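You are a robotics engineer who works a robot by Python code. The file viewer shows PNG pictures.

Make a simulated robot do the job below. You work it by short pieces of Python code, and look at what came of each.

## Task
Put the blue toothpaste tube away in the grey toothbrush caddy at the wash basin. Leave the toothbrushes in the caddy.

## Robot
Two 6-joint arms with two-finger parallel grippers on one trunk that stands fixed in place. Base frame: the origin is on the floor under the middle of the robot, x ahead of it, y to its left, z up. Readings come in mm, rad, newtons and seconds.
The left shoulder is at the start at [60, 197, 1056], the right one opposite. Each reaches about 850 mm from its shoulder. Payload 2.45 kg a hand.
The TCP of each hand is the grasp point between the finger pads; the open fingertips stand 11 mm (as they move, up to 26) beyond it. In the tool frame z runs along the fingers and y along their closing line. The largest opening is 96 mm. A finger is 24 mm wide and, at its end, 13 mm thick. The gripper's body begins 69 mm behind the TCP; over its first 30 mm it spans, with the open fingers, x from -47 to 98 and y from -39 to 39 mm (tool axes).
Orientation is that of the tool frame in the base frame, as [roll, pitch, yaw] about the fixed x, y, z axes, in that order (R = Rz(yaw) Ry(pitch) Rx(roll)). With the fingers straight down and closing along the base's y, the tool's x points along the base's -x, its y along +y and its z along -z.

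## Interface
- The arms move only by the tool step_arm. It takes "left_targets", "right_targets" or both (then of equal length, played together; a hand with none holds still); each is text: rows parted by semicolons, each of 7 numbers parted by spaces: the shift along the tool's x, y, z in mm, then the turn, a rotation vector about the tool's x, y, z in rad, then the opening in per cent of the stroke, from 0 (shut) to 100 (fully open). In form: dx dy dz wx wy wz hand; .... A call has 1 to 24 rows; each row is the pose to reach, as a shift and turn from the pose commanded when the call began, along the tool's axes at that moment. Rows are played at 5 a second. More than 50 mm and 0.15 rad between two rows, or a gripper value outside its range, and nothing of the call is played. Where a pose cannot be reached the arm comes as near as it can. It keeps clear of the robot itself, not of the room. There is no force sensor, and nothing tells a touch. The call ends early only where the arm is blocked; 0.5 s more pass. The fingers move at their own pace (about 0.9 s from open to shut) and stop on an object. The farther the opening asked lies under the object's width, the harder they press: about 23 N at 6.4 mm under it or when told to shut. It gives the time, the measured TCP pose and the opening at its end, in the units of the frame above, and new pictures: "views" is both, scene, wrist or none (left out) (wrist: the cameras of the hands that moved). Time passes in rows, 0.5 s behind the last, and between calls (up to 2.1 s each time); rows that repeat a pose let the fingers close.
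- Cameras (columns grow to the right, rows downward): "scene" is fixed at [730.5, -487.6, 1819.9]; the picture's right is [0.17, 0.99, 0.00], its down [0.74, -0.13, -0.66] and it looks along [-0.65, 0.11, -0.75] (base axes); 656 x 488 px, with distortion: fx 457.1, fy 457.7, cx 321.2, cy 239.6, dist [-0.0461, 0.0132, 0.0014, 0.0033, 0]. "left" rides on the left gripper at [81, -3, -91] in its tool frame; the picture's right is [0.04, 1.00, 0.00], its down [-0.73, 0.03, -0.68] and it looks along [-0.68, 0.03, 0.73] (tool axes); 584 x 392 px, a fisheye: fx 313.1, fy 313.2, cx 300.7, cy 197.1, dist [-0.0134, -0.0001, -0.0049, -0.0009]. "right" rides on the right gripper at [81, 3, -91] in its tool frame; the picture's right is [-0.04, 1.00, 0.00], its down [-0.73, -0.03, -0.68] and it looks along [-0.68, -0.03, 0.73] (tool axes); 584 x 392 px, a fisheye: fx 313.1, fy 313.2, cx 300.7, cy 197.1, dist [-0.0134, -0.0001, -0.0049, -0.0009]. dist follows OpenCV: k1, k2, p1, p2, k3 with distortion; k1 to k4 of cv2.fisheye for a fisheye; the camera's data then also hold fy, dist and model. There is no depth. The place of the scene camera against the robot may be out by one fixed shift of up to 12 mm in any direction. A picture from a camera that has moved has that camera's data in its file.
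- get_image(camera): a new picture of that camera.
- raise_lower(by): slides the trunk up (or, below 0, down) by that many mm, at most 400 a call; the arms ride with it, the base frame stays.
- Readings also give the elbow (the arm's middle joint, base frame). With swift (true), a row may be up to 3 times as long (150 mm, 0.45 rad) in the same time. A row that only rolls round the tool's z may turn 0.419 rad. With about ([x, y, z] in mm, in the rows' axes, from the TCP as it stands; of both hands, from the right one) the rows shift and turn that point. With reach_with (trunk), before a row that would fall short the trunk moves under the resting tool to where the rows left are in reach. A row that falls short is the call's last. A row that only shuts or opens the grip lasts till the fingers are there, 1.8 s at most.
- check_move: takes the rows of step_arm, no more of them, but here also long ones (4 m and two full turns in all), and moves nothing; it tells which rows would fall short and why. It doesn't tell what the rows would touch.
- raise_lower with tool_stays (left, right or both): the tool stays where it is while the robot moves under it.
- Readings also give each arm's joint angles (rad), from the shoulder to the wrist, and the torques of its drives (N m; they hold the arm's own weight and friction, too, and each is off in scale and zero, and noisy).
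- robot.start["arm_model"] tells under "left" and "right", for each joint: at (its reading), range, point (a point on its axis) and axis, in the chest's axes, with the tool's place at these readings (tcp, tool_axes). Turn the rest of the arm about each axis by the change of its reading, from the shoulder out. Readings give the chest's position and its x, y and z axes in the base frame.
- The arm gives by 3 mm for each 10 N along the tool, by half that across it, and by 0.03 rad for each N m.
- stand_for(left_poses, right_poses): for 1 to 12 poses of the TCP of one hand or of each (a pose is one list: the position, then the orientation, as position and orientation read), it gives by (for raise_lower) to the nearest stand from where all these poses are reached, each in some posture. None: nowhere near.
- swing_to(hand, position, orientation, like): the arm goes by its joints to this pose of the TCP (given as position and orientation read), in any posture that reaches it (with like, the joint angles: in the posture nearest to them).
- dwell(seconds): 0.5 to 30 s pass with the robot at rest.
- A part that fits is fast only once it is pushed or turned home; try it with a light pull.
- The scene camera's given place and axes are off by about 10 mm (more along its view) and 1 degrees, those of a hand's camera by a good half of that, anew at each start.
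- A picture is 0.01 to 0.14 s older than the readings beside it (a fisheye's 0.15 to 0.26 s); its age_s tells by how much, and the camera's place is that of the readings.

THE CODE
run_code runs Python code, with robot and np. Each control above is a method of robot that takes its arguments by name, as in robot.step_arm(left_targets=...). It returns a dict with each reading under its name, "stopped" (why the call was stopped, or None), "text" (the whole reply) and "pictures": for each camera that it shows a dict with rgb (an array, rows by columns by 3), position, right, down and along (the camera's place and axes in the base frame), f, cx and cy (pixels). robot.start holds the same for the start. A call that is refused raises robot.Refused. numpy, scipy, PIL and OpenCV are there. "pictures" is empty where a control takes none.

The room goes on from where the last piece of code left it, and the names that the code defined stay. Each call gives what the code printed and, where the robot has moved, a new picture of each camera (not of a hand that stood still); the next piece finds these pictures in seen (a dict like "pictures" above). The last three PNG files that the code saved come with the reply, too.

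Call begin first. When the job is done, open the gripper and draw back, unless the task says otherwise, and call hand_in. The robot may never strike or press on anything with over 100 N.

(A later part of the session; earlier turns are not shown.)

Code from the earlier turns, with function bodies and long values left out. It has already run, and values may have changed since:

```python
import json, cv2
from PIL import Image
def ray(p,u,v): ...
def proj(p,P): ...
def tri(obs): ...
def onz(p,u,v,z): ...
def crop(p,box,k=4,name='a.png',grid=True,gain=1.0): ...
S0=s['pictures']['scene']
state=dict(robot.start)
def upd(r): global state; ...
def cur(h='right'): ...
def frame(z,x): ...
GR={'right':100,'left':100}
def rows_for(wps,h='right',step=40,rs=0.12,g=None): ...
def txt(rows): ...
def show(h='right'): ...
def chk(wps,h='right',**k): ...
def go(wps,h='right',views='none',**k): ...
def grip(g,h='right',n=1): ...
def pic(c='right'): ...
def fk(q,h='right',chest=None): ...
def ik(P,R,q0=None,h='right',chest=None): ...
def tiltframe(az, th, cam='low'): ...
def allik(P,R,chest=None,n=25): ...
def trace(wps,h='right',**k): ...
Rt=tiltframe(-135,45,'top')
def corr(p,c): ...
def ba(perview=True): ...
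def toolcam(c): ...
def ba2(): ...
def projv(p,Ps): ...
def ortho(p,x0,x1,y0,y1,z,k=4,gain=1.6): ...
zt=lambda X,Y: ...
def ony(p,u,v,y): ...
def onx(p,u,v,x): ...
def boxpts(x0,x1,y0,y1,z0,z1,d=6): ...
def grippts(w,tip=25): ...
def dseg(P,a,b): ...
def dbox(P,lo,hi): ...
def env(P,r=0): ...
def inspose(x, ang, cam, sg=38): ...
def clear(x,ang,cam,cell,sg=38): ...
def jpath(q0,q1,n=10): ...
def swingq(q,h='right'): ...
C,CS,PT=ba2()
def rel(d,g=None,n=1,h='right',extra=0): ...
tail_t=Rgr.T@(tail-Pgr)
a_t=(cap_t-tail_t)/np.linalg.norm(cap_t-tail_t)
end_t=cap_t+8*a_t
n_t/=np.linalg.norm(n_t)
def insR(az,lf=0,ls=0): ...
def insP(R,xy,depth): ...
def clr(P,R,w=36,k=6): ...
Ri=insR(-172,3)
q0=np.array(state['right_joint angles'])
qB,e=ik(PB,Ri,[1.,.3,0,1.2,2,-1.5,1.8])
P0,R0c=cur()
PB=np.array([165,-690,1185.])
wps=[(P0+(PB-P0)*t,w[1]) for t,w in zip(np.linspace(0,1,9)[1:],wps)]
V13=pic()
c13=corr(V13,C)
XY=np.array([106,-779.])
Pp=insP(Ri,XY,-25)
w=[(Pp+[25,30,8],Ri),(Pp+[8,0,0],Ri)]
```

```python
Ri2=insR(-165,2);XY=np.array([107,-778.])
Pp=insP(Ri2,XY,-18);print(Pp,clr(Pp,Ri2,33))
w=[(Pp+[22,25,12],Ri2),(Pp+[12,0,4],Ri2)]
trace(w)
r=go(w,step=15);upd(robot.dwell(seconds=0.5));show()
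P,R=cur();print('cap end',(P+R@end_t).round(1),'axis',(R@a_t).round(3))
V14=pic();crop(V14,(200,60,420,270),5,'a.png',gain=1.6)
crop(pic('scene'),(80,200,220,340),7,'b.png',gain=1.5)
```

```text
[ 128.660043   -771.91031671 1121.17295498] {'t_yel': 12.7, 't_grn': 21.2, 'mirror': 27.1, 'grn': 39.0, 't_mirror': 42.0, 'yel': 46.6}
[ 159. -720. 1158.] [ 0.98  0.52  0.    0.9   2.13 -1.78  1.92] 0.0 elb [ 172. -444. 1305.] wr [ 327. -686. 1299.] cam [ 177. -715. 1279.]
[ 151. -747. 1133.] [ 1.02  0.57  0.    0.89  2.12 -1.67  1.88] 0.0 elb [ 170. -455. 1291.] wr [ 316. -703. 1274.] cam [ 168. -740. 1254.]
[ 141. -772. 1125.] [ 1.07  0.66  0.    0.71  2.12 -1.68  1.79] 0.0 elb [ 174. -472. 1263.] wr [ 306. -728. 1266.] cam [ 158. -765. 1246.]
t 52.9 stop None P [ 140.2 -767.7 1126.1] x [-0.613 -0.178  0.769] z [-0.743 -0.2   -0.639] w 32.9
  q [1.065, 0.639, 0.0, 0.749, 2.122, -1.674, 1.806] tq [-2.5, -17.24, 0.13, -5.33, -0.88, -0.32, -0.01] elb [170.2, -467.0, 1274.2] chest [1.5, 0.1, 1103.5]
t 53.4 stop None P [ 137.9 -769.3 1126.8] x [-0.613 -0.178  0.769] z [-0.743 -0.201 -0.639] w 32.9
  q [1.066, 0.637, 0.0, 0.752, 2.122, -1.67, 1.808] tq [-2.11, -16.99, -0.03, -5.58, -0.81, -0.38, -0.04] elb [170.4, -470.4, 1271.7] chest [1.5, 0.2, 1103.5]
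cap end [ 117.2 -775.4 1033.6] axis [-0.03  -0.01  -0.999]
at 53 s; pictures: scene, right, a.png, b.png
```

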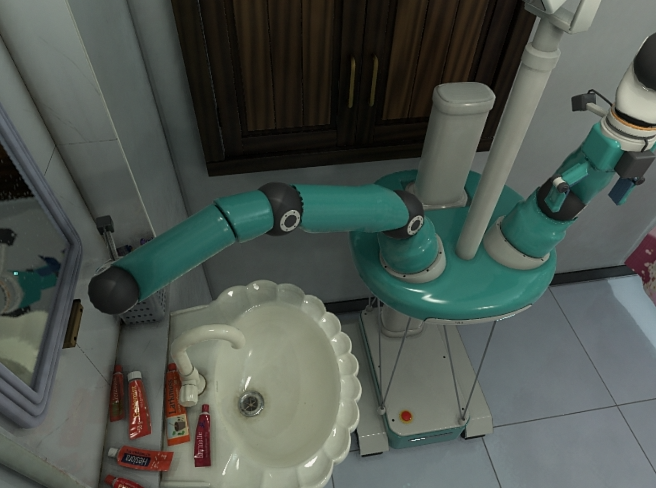

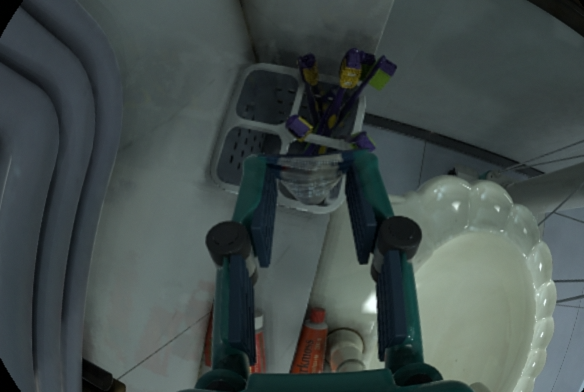

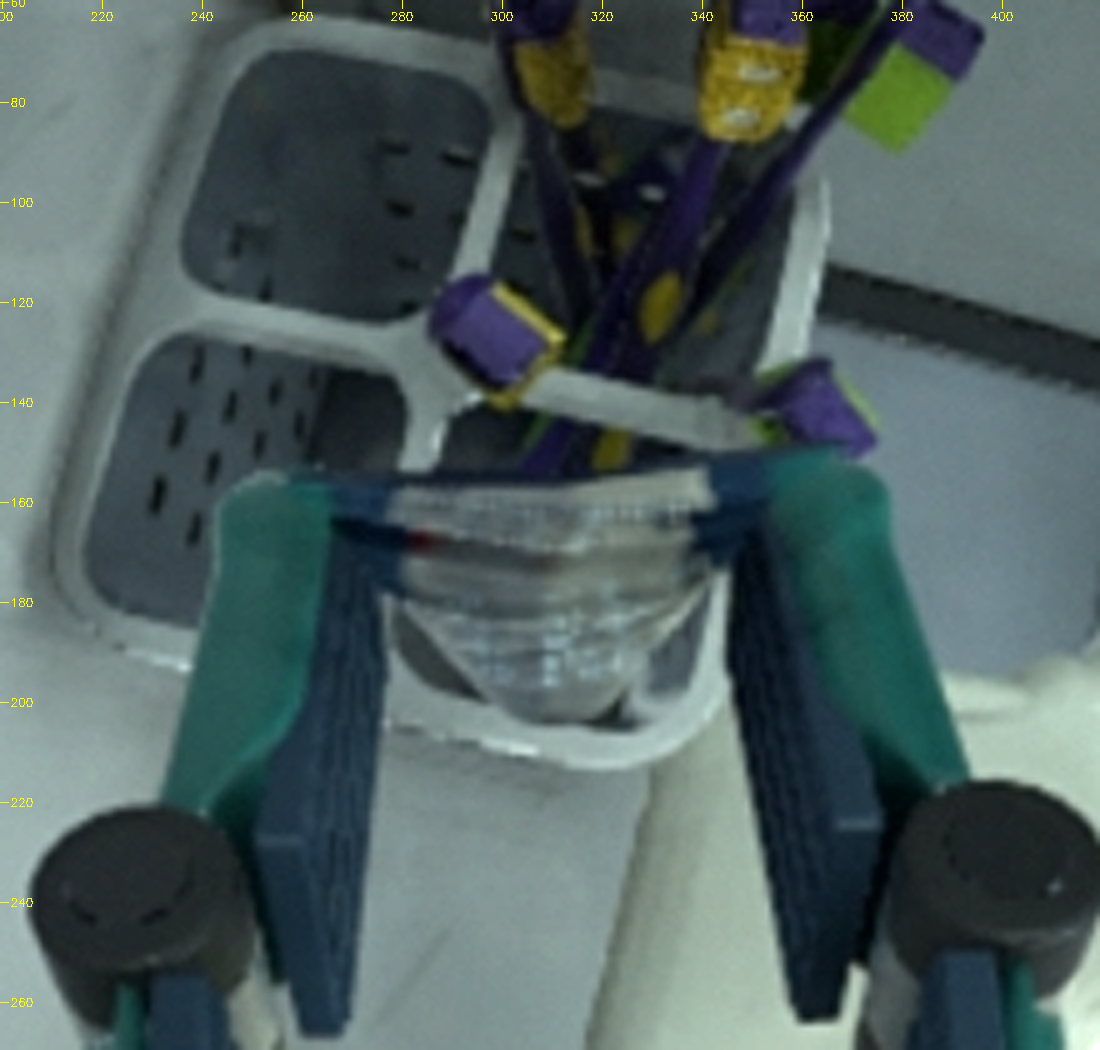

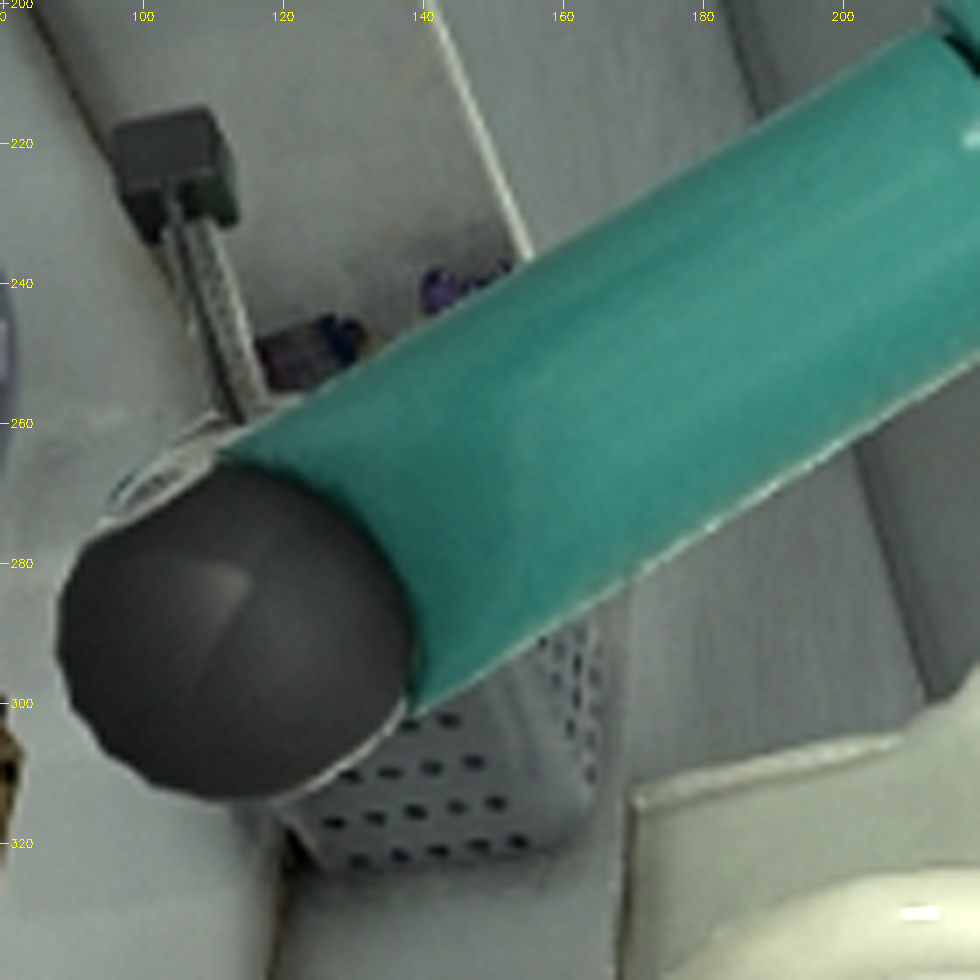

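```python
def overlay(V,name='a.png',box=(200,60,420,270),k=5):
    c=corr(V,C);P,R=cur();x0,y0,x1,y1=box
    im=cv2.resize(np.ascontiguousarray(V['rgb'][y0:y1,x0:x1]),None,fx=k,fy=k,interpolation=cv2.INTER_CUBIC);im=np.clip(im*1.6,0,255).astype(np.uint8)
    def pl(Ps,col):
        uv=np.array([(proj(c,p)-[x0,y0]+.5)*k for p in Ps]).astype(np.int32);cv2.polylines(im,[uv],True,col,1)
    for (a,b,cc,d) in ((74,122,-800,-754),(74,122,-852,-806),(20,68,-852,-806)):
        pl([(a,cc,1010),(b,cc,1010),(b,d,1010),(a,d,1010)],(255,0,0))
    u=np.linspace(0,2*np.pi,20)
    for s_,w_,t_,col in ((0,17,1,(0,255,0)),(112,10,10,(0,255,255)),(133,9,9,(255,255,0))):
        pl([P+R@(tail_t+a_t*s_+w_*np.cos(x)*np.array([0,1,0])+t_*np.sin(x)*n_t) for x in u],col)
    E=P+R@end_t;a=R@a_t;E=E+a*(1010-E[2])/a[2]
    pl([E+[9*np.cos(x),9*np.sin(x),0] for x in u],(255,0,255))
    Image.fromarray(im).save(name);print('cap end',(P+R@end_t).round(1),'rim crossing',E.round(1),clr(P,R,33,4))
overlay(V14)
```

```text
cap end [ 117.2 -775.4 1033.6] rim crossing [ 116.4 -775.6 1010. ] {'t_yel': 22.2, 't_grn': 26.8, 'mirror': 29.7, 't_mirror': 44.6}
at 53 s; pictures: a.png
```

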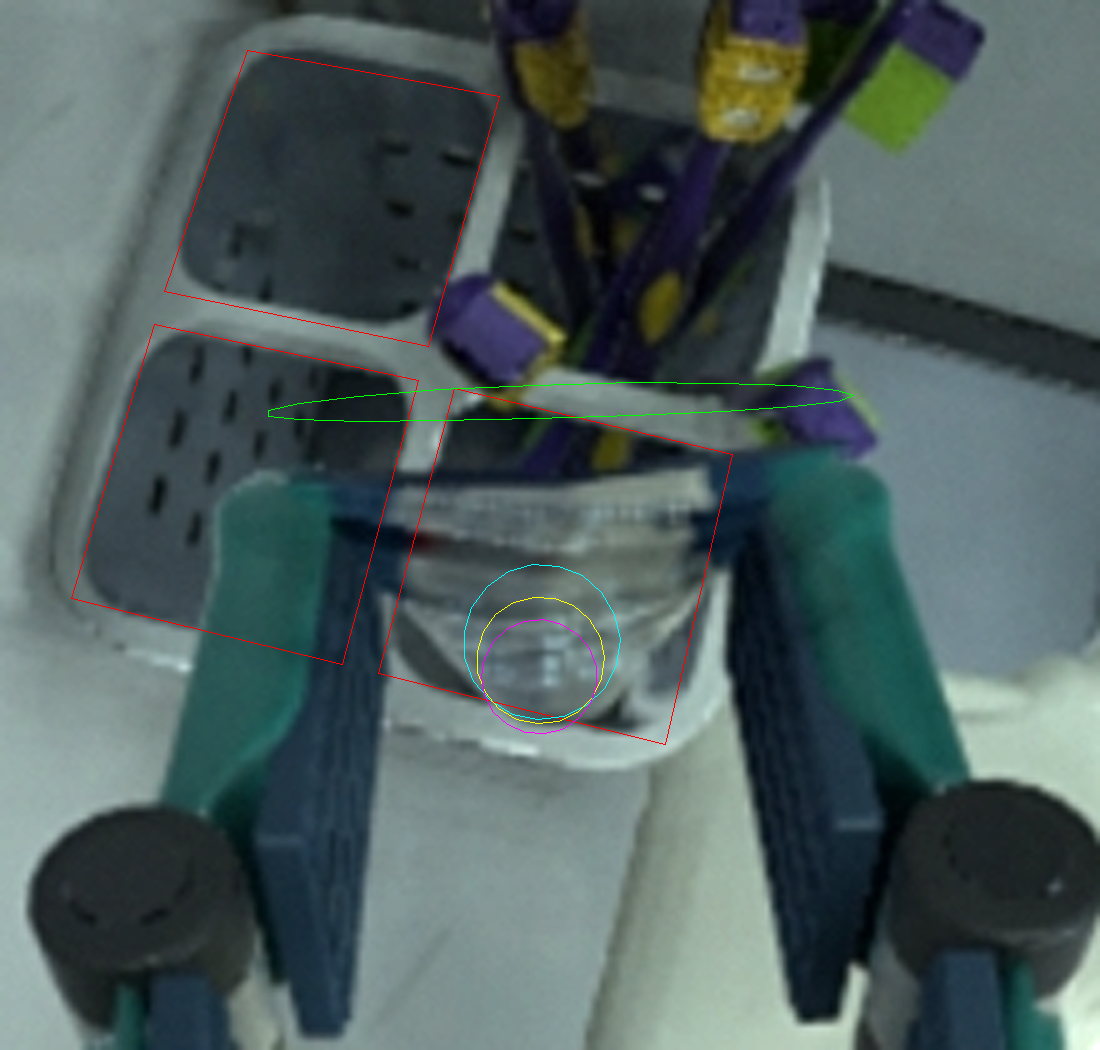

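```python
Ri3=insR(-168,2);XY=np.array([105,-778.])
r=go([(insP(Ri2,XY,-20),Ri2),(insP(Ri3,XY,-6),Ri3)],step=7);upd(robot.dwell(seconds=0.5));show()
V15=pic();overlay(V15);crop(V15,(200,60,420,270),5,'b.png',gain=1.6)
```

```text
t 54.7 stop None P [ 127.4 -774.4 1106.9] x [-0.614 -0.147  0.776] z [-0.759 -0.163 -0.631] w 32.9
  q [1.096, 0.689, 0.0, 0.703, 2.129, -1.684, 1.826] tq [-1.69, -17.1, 0.17, -5.75, -0.75, -0.45, -0.09] elb [168.0, -481.0, 1253.5] chest [1.5, 0.2, 1103.5]
t 55.2 stop None P [ 127.5 -774.3 1107. ] x [-0.615 -0.148  0.775] z [-0.757 -0.164 -0.632] w 32.9
  q [1.096, 0.689, 0.0, 0.703, 2.131, -1.682, 1.826] tq [-2.29, -17.49, 0.21, -5.22, -0.83, -0.39, -0.05] elb [168.0, -481.0, 1253.5] chest [1.5, 0.1, 1103.5]
cap end [ 105.7 -779.3 1013.9] rim crossing [ 105.5 -779.3 1010. ] {'t_yel': 12.2, 't_grn': 20.7, 'mirror': 24.6, 'grn': 28.3}
at 55 s; pictures: scene, right, a.png, b.png
```

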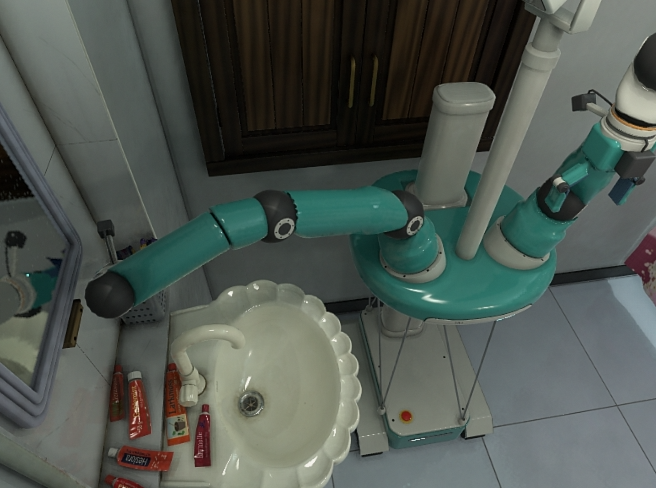

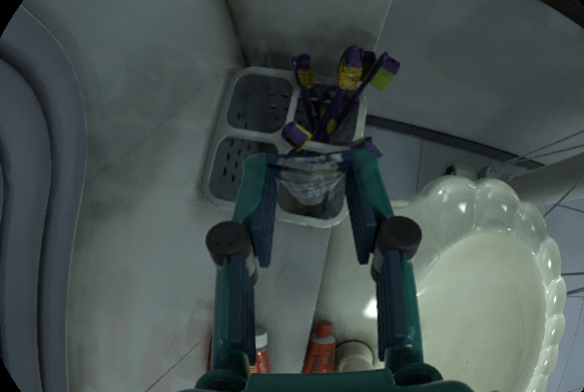

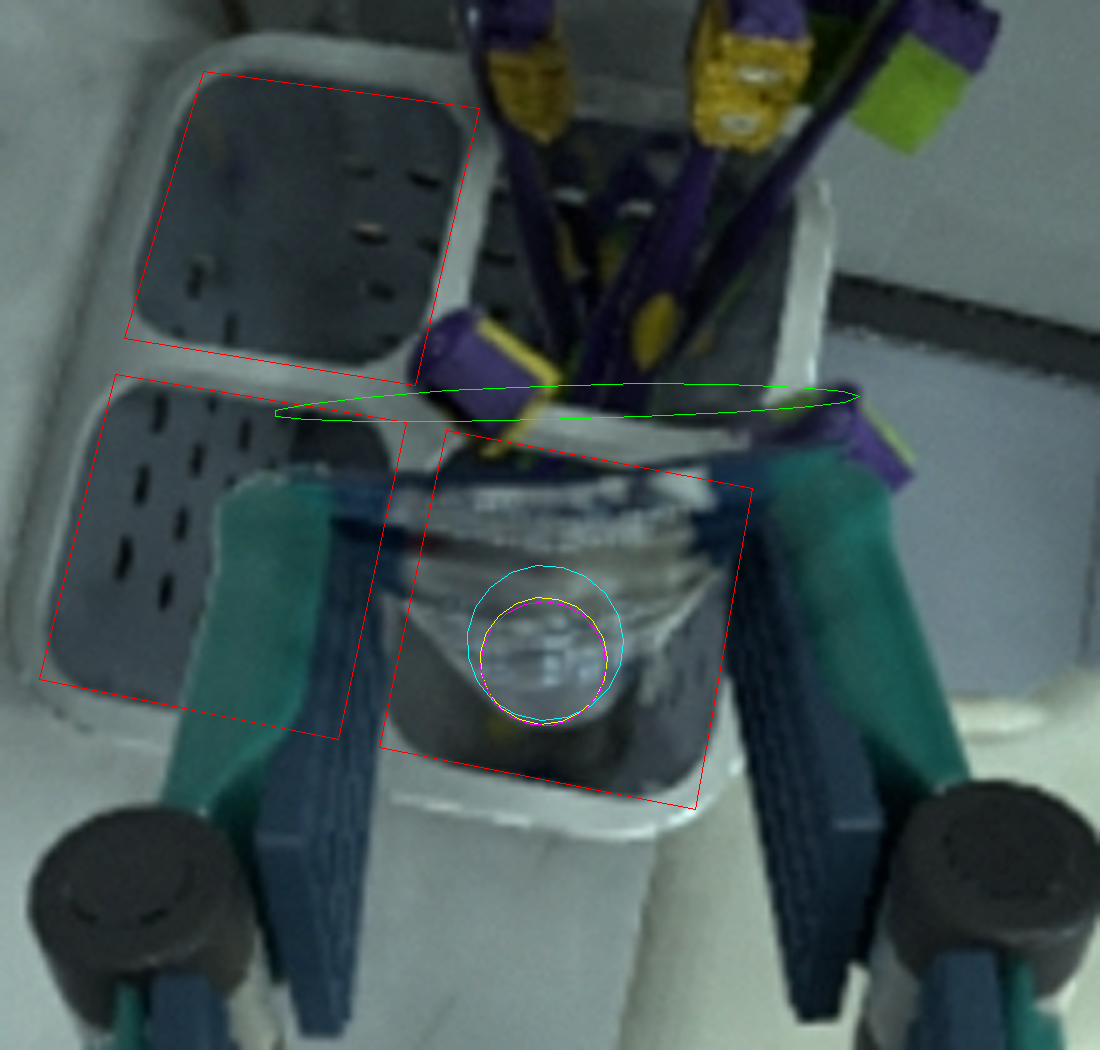

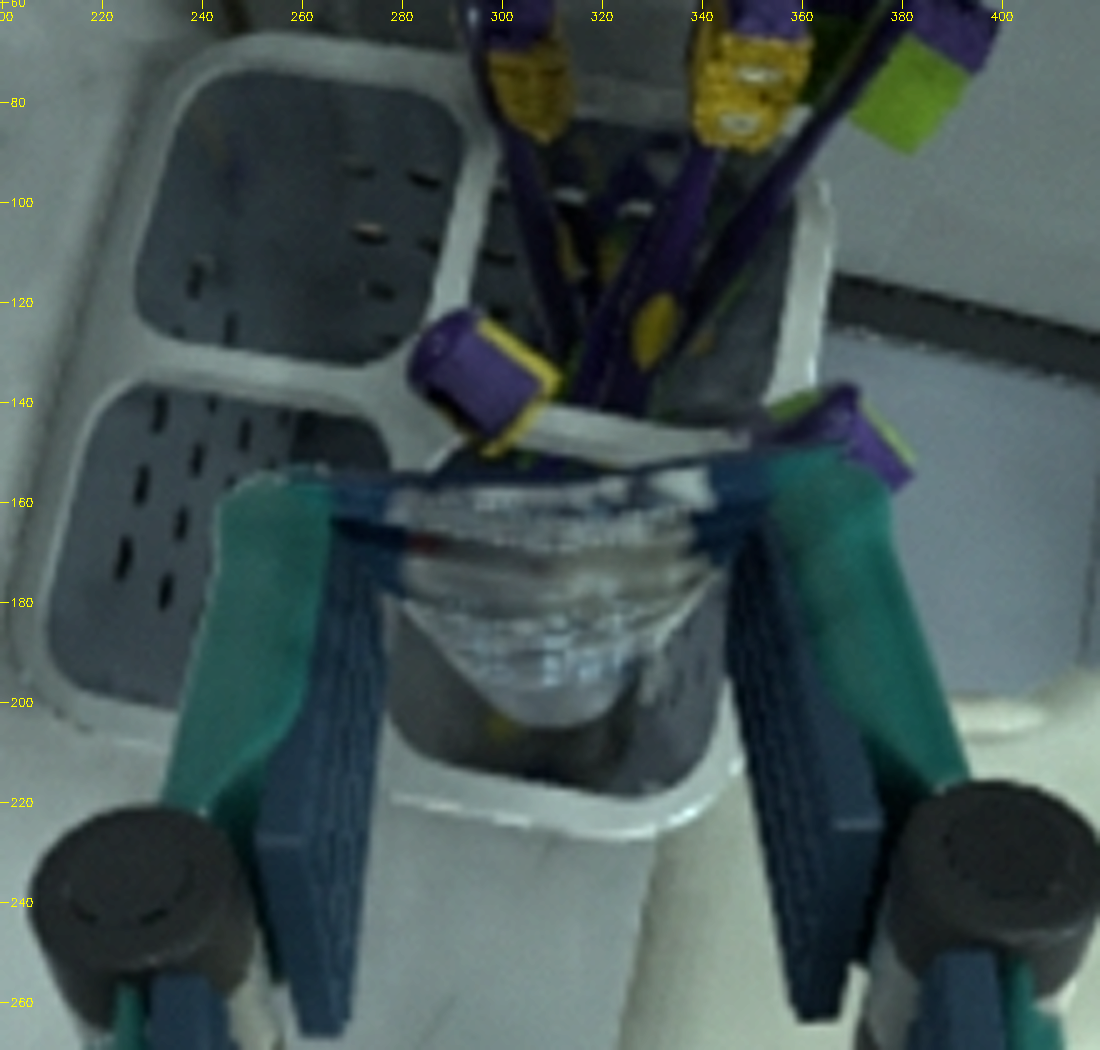

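```python
Ri4=insR(-172,2);XY=np.array([105,-777.5])
for d in (30,50,62): print(d,clr(insP(Ri4,XY,d),Ri4,33,4))
r=go([(insP(Ri4,XY,30),Ri4)],step=5);upd(robot.dwell(seconds=0.5));show()
V16=pic();overlay(V16,box=(190,50,430,280));crop(V16,(190,50,430,280),5,'b.png',gain=1.6)
```

```text
30 {'grn': 7.1, 't_yel': 12.2, 'yel': 13.2, 't_grn': 17.1}
50 {'grn': 5.6, 't_yel': 13.0, 'yel': 13.4, 't_grn': 16.4}
62 {'rim': 5.7, 'grn': 9.0, 't_yel': 14.4, 'yel': 16.6}
t 57.1 stop None P [ 125.1 -774.4 1075.2] x [-0.625 -0.102  0.774] z [-0.767 -0.104 -0.633] w 32.9
  q [1.115, 0.773, 0.0, 0.641, 2.154, -1.709, 1.881] tq [-1.62, -18.08, 0.07, -5.2, -0.75, -0.41, -0.03] elb [173.8, -489.3, 1228.7] chest [1.5, 0.1, 1103.5]
t 57.6 stop None P [ 125.5 -773.7 1075.9] x [-0.625 -0.102  0.774] z [-0.767 -0.104 -0.633] w 32.9
  q [1.117, 0.77, 0.0, 0.646, 2.154, -1.707, 1.883] tq [-2.07, -17.63, -0.11, -5.56, -0.81, -0.47, -0.07] elb [173.7, -487.2, 1232.6] chest [1.5, 0.1, 1103.5]
cap end [ 103.4 -776.8  982.8] rim crossing [ 104.5 -776.7 1010. ] {'grn': 8.9, 't_yel': 12.1, 'yel': 14.2, 't_grn': 16.6}
at 58 s; pictures: scene, right, a.png, b.png
```

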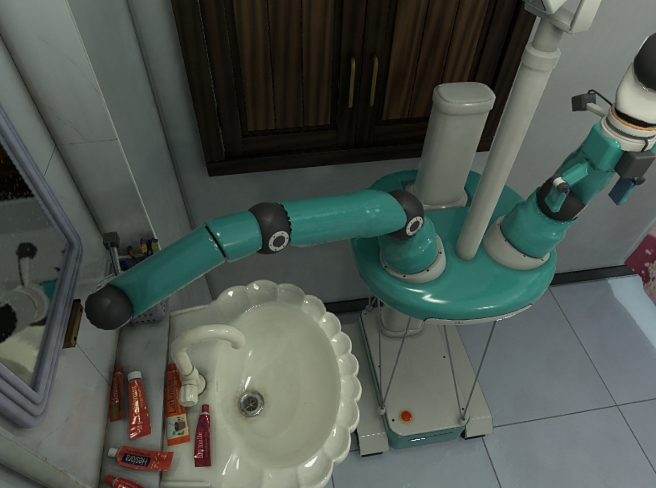

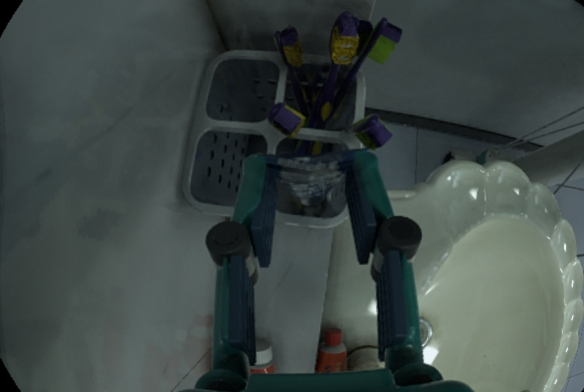

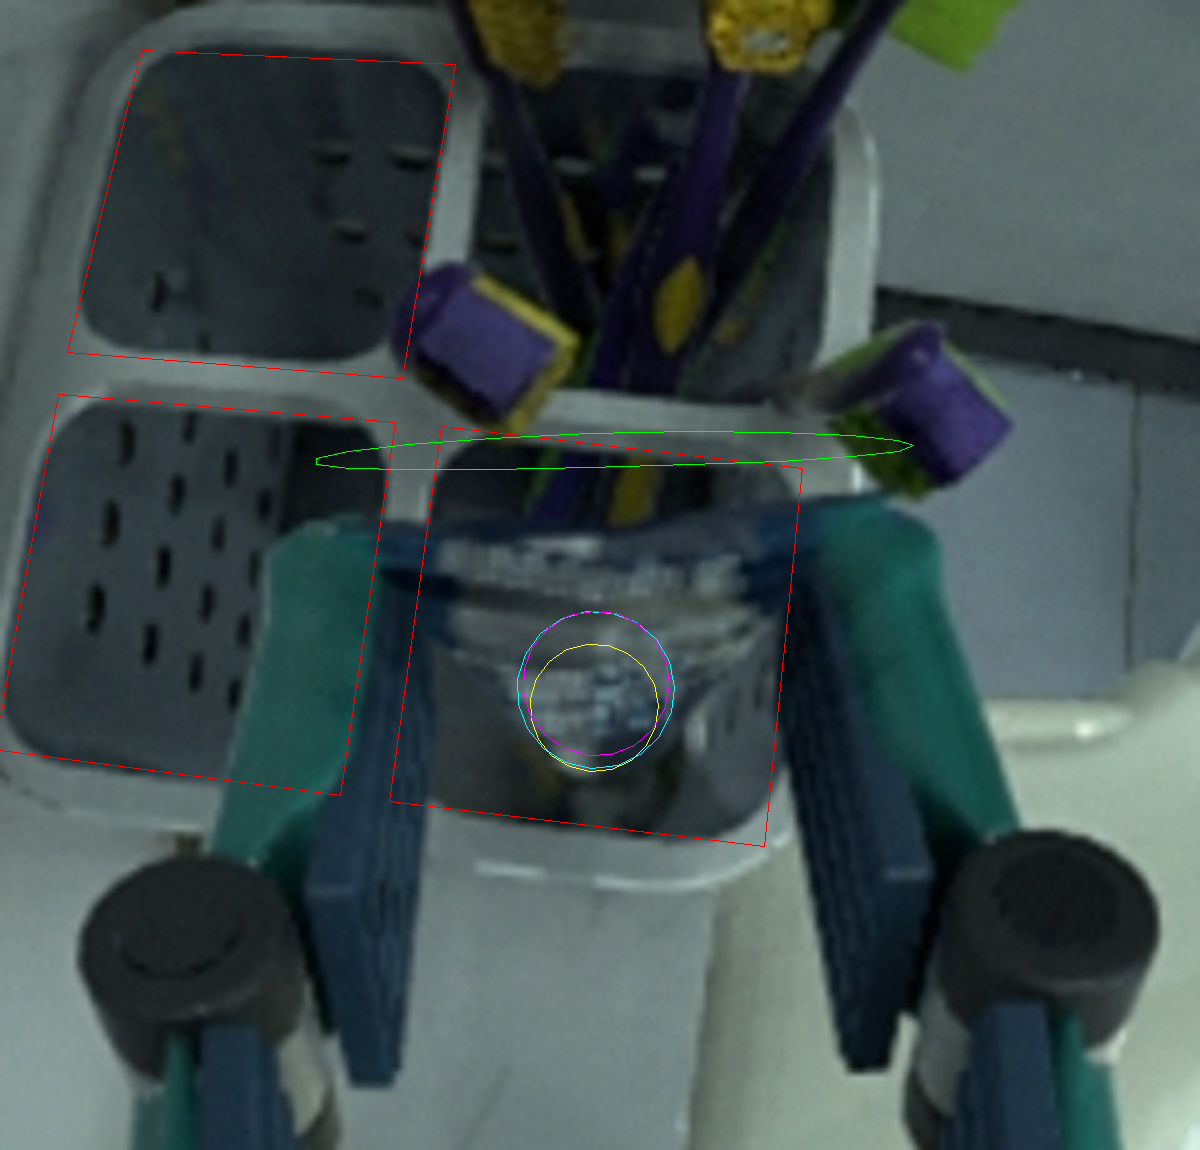

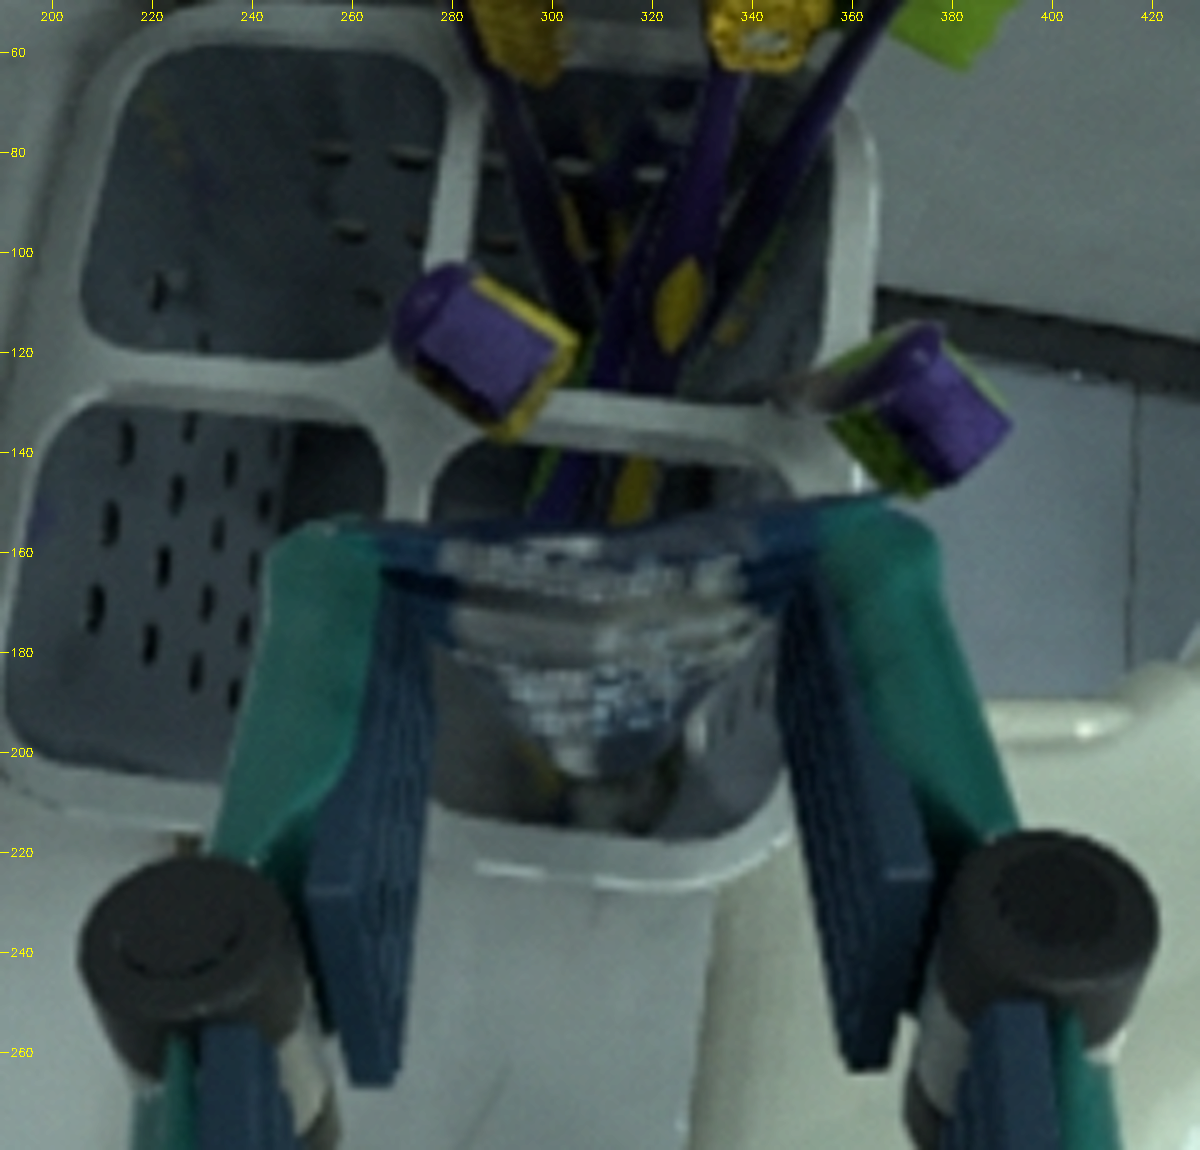

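```python
XY=np.array([106.5,-778.])
r=go([(insP(Ri4,XY,34),Ri4),(insP(Ri4,XY,61),Ri4)],step=4);upd(robot.dwell(seconds=0.5));show()
V17=pic();overlay(V17,box=(180,20,440,280));crop(V17,(180,20,440,280),4,'b.png',gain=1.8)
```

```text
t 59.6 stop None P [ 128.2 -774.7 1041.8] x [-0.633 -0.1    0.768] z [-0.76  -0.108 -0.641] w 32.9
  q [1.124, 0.798, 0.0, 0.698, 2.169, -1.651, 1.95] tq [-1.72, -17.95, -0.03, -5.06, -0.81, -0.42, -0.03] elb [174.0, -492.7, 1221.4] chest [1.5, 0.1, 1103.5]
t 60.1 stop None P [ 128.1 -774.7 1041.8] x [-0.634 -0.102  0.767] z [-0.759 -0.108 -0.642] w 32.9
  q [1.126, 0.798, 0.0, 0.7, 2.169, -1.649, 1.948] tq [-1.96, -17.86, 0.19, -5.36, -0.78, -0.52, -0.06] elb [174.0, -492.7, 1221.4] chest [1.5, 0.1, 1103.5]
cap end [ 107.1 -778.1  948.5] rim crossing [ 108.8 -777.8 1010. ] {'rim': 6.3, 'grn': 12.4, 't_yel': 17.6, 't_grn': 19.8}
at 60 s; pictures: scene, right, a.png, b.png
```

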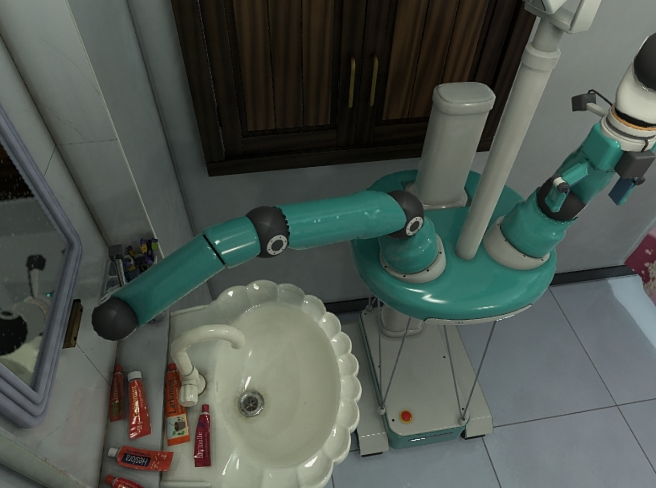

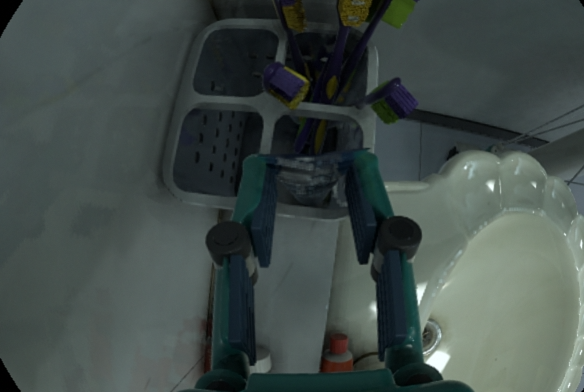

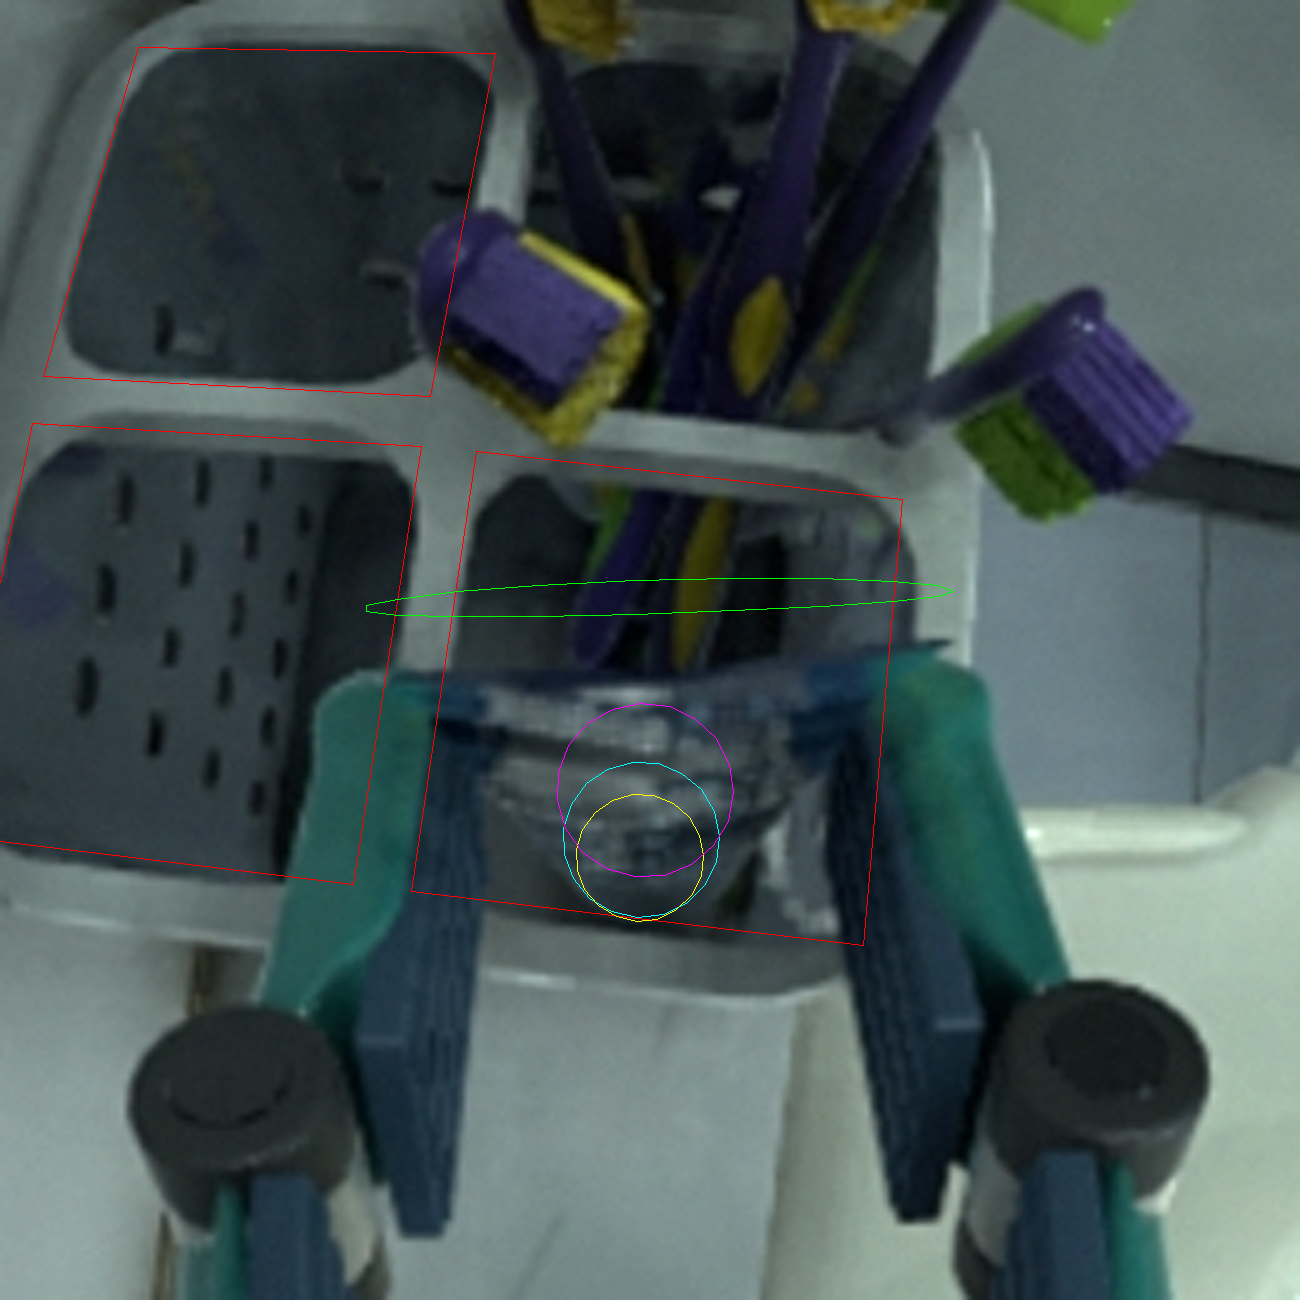

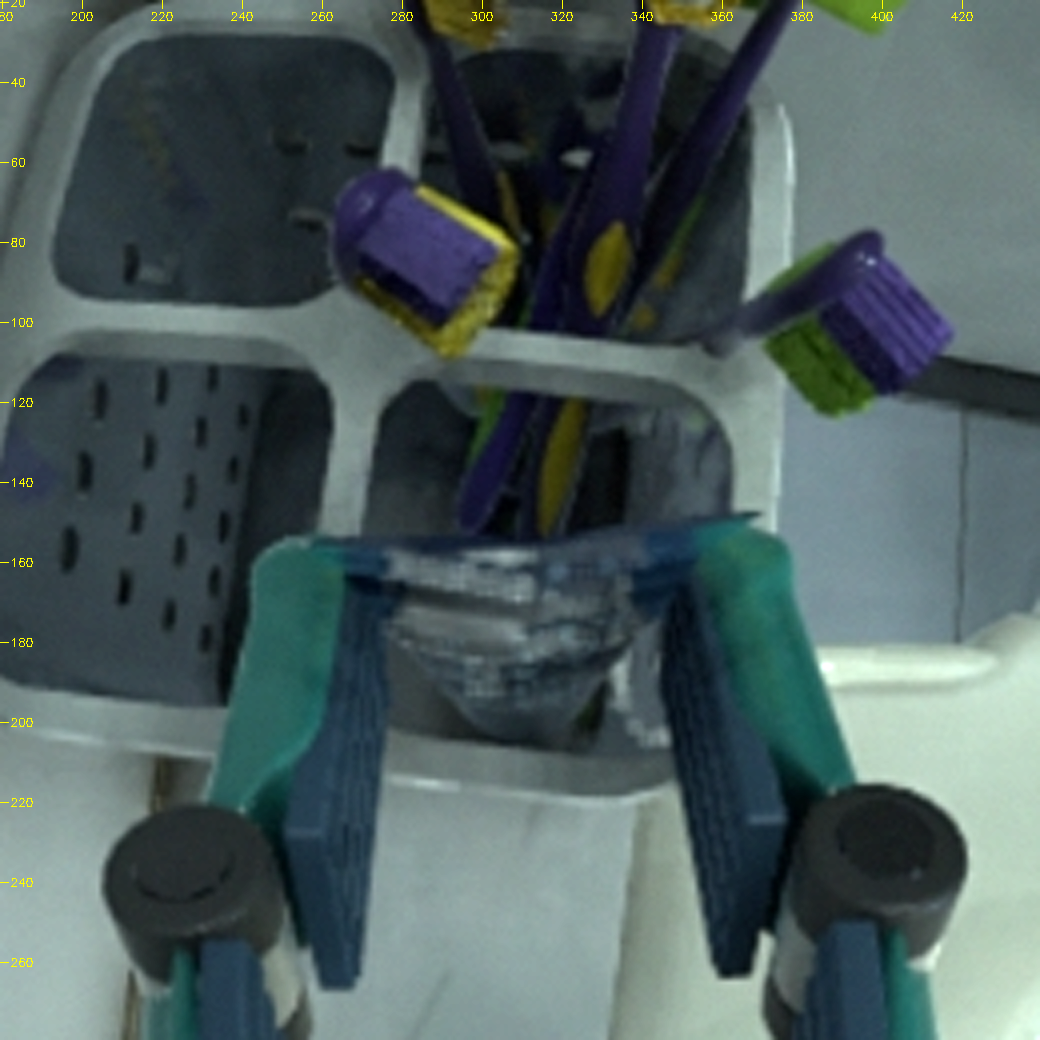

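```python
rel([-4,0,-3],n=2,extra=2)
P,R=cur();print(clr(P,R,42,4))
r=upd(robot.step_arm(right_targets=txt([[0]*6+[g] for g in (27,27,31,31,35,35)])));GR['right']=35;show()
V18=pic();crop(V18,(180,20,440,280),4,'a.png',gain=1.8)
```

```text
t 61.0 stop None P [ 122.8 -775.7 1039.3] x [-0.634 -0.102  0.767] z [-0.759 -0.108 -0.642] w 32.9
  q [1.133, 0.787, 0.0, 0.73, 2.171, -1.634, 1.96] tq [-1.99, -17.96, 0.06, -5.5, -0.76, -0.55, -0.05] elb [171.2, -495.0, 1223.3] chest [1.5, 0.1, 1103.5]
{'rim': 3.8, 'grn': 8.1, 't_yel': 13.0, 't_grn': 16.5}
t 62.8 stop None P [ 122.9 -775.5 1039.1] x [-0.632 -0.1    0.769] z [-0.761 -0.108 -0.639] w 33.7
  q [1.131, 0.785, 0.0, 0.733, 2.169, -1.63, 1.965] tq [-1.93, -17.1, 0.02, -5.09, -0.55, -0.46, -0.08] elb [170.5, -490.4, 1221.6] chest [1.5, 0.2, 1103.5]
at 63 s; pictures: scene, right, a.png
```

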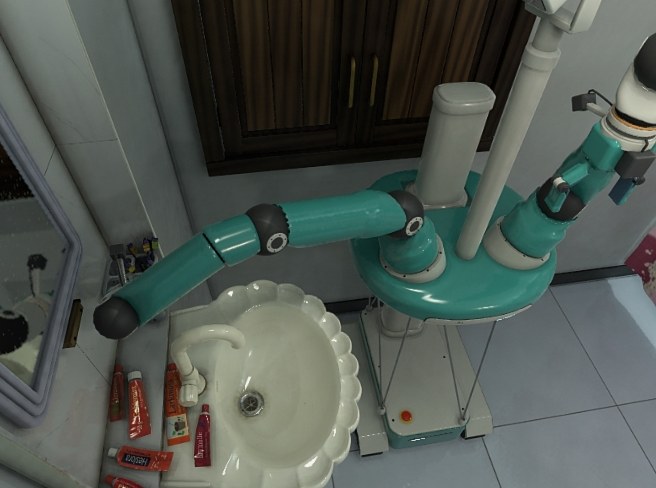

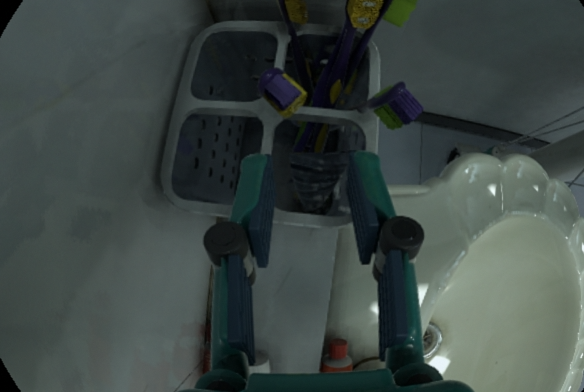

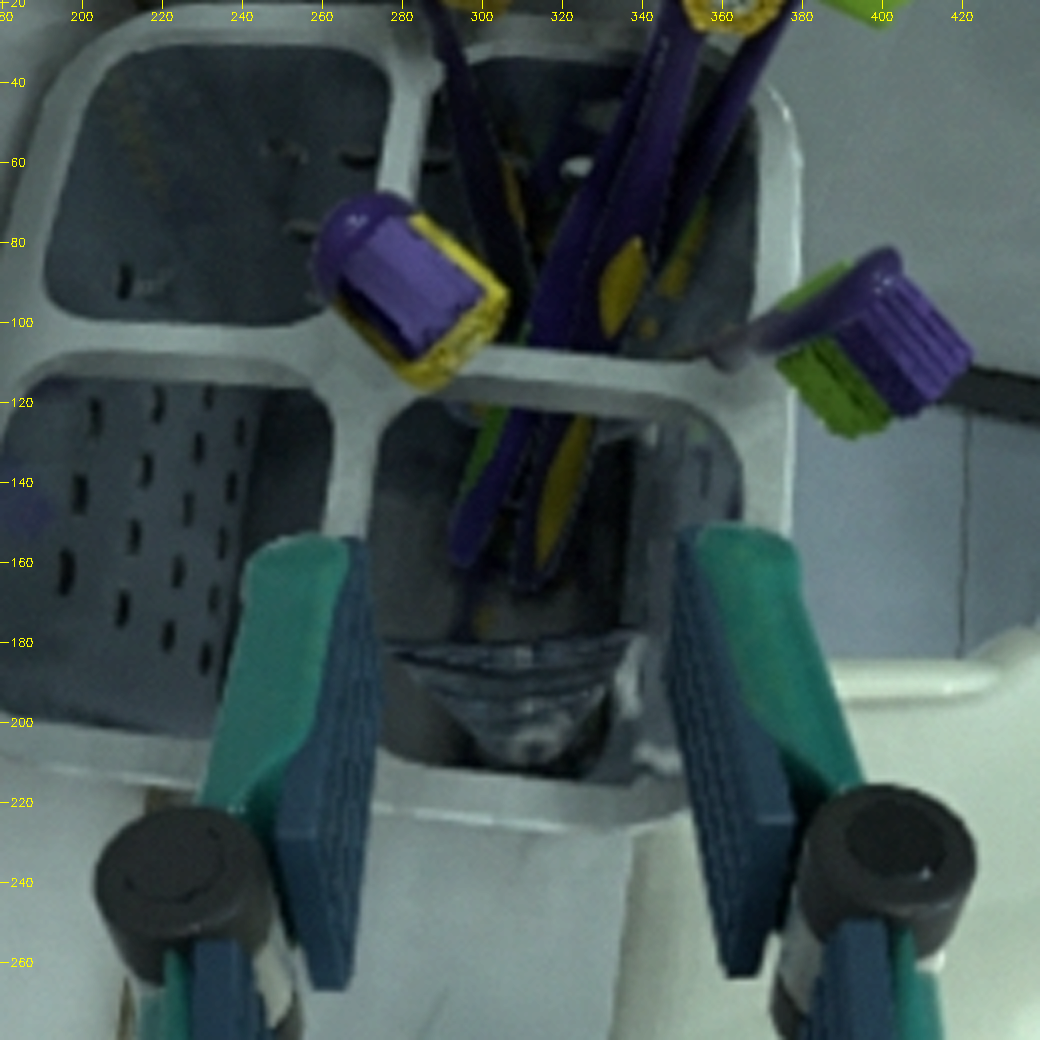

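```python
rel([2,0,3],g=43,extra=2)
P,R=cur()
r=go([(P+[16,3,18],None),(P+[24,14,60],insR(-166,2))],step=10);upd(robot.dwell(seconds=1.0))
grip(75)
V19=pic();crop(V19,(180,20,440,280),4,'a.png',gain=1.8)
```

```text
t 64.6 stop None P [ 125.7 -774.8 1041. ] x [-0.632 -0.1    0.769] z [-0.761 -0.108 -0.639] w 41.8
  q [1.129, 0.789, 0.0, 0.721, 2.168, -1.641, 1.957] tq [-1.96, -17.55, 0.05, -5.44, -0.75, -0.52, -0.07] elb [173.9, -490.6, 1222.7] chest [1.5, 0.1, 1103.5]
t 66.6 stop None P [ 149.5 -760.3 1101.4] x [-0.612 -0.165  0.773] z [-0.75  -0.188 -0.634] w 41.8
  q [1.047, 0.649, 0.0, 0.824, 2.126, -1.656, 1.901] tq [-2.21, -16.44, 0.17, -5.67, -0.75, -0.52, -0.1] elb [177.0, -470.0, 1268.6] chest [1.4, 0.3, 1103.5]
t 68.4 stop None P [ 149.4 -760.6 1101. ] x [-0.615 -0.165  0.771] z [-0.747 -0.189 -0.637] w 71.4
  q [1.049, 0.648, 0.0, 0.826, 2.129, -1.655, 1.902] tq [-2.11, -16.55, 0.21, -5.43, -0.76, -0.48, -0.08] elb [176.0, -467.3, 1265.1] chest [1.6, 0.1, 1103.5]
at 68 s; pictures: scene, right, a.png
```

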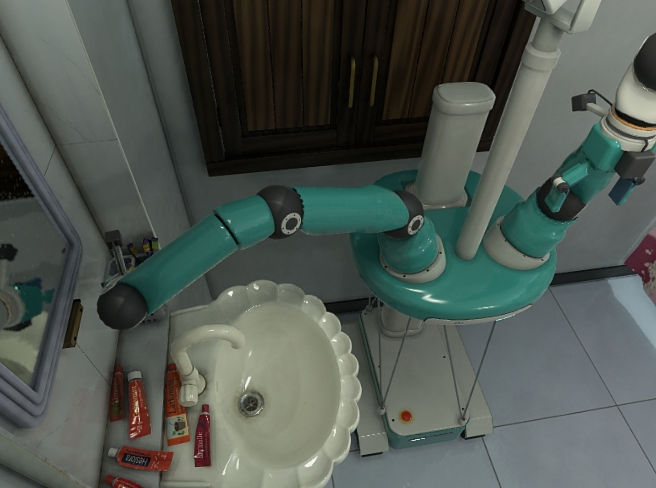

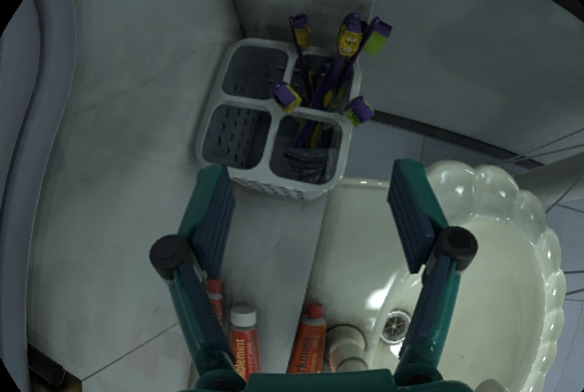

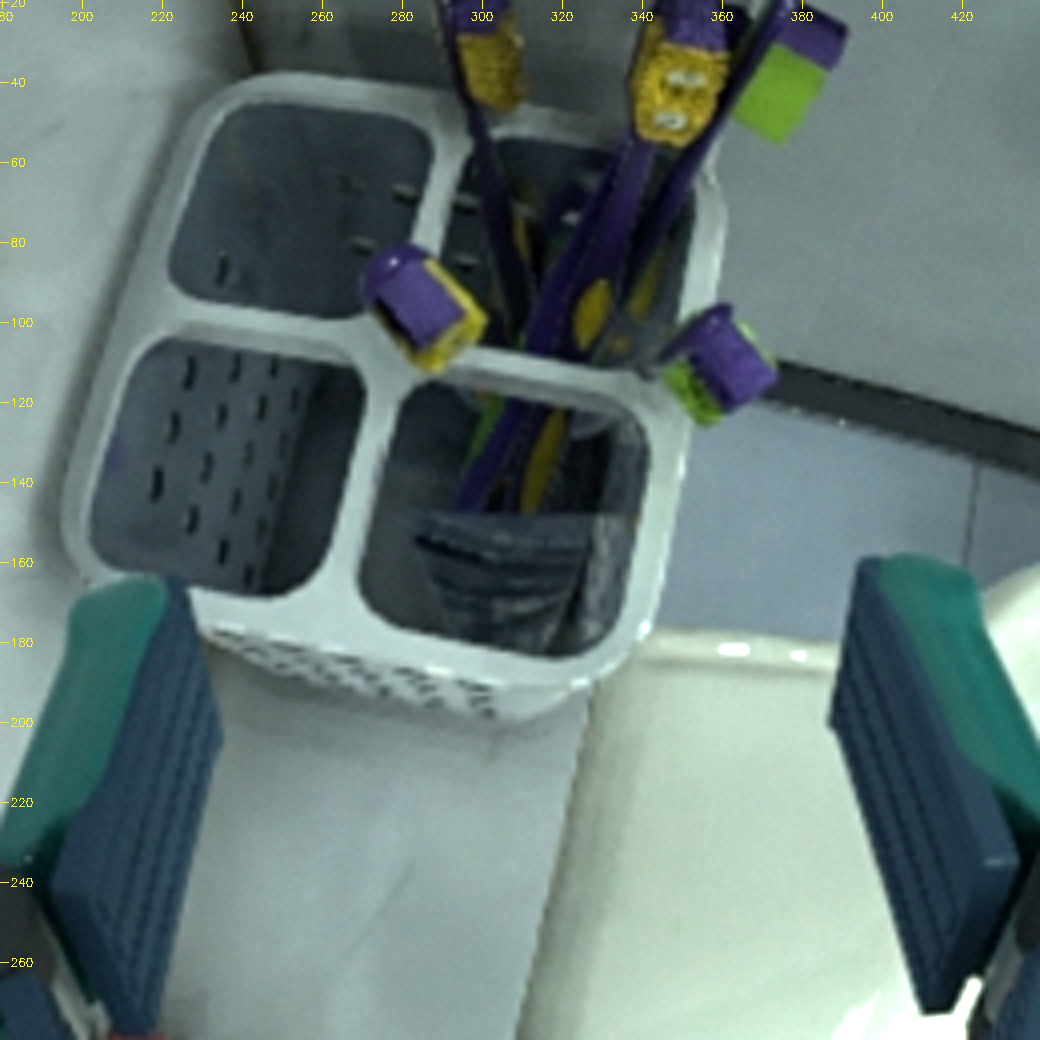

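```python
w=[([150,-700,1180],insR(-155,2)),([150,-600,1230],Rt),([150,-500,1260],Rt)]
print([clr(np.array(p,float),R,96,1) for p,R in w]);chk(w)
r=go(w[:1],step=25);V20=pic()
r=go(w[1:],step=30,g=100);upd(robot.dwell(seconds=3));show()
S1=pic('scene')
a=cv2.resize(S0['rgb'][220:488,80:260],None,fx=3.5,fy=3.5,interpolation=cv2.INTER_CUBIC);b=cv2.resize(S1['rgb'][220:488,80:260],None,fx=3.5,fy=3.5,interpolation=cv2.INTER_CUBIC)
Image.fromarray(np.clip(np.hstack([a,b])*1.4,0,255).astype(np.uint8)).save('a.png')
crop(V20,(150,20,380,220),5,'b.png',gain=1.8)
```

```text
[{'t_grn': 51.3}, {'t_tap': 116.4}, {'t_tap': 156.8}]
every row is in reach
t 69.7 stop None P [ 150.  -700.4 1180. ] x [-0.569 -0.282  0.773] z [-0.701 -0.325 -0.635] w 71.4
  q [0.932, 0.283, 0.0, 1.274, 2.077, -1.576, 1.906] tq [-1.39, -13.07, 0.03, -5.71, -0.68, -0.55, -0.08] elb [135.2, -401.3, 1362.6] chest [1.5, -0.1, 1103.5]
t 71.7 stop None P [ 147.7 -498.9 1259.8] x [-0.503 -0.499  0.705] z [-0.496 -0.502 -0.709] w 95.6
  q [0.349, -0.333, 0.0, 1.918, 2.107, -1.787, 2.002] tq [-0.08, -2.96, -0.01, -5.01, -0.58, -0.54, -0.08] elb [-12.5, -285.4, 1423.7] chest [1.2, 0.1, 1103.5]
t 74.7 stop None P [ 148.2 -499.3 1259.8] x [-0.504 -0.5    0.704] z [-0.498 -0.498 -0.71 ] w 95.6
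  q [0.351, -0.328, 0.0, 1.913, 2.108, -1.789, 2.002] tq [-0.51, -3.63, 0.11, -4.9, -0.63, -0.51, -0.07] elb [-10.1, -285.8, 1423.0] chest [1.4, 0.2, 1103.5]
at 75 s; pictures: scene, right, a.png, b.png
```

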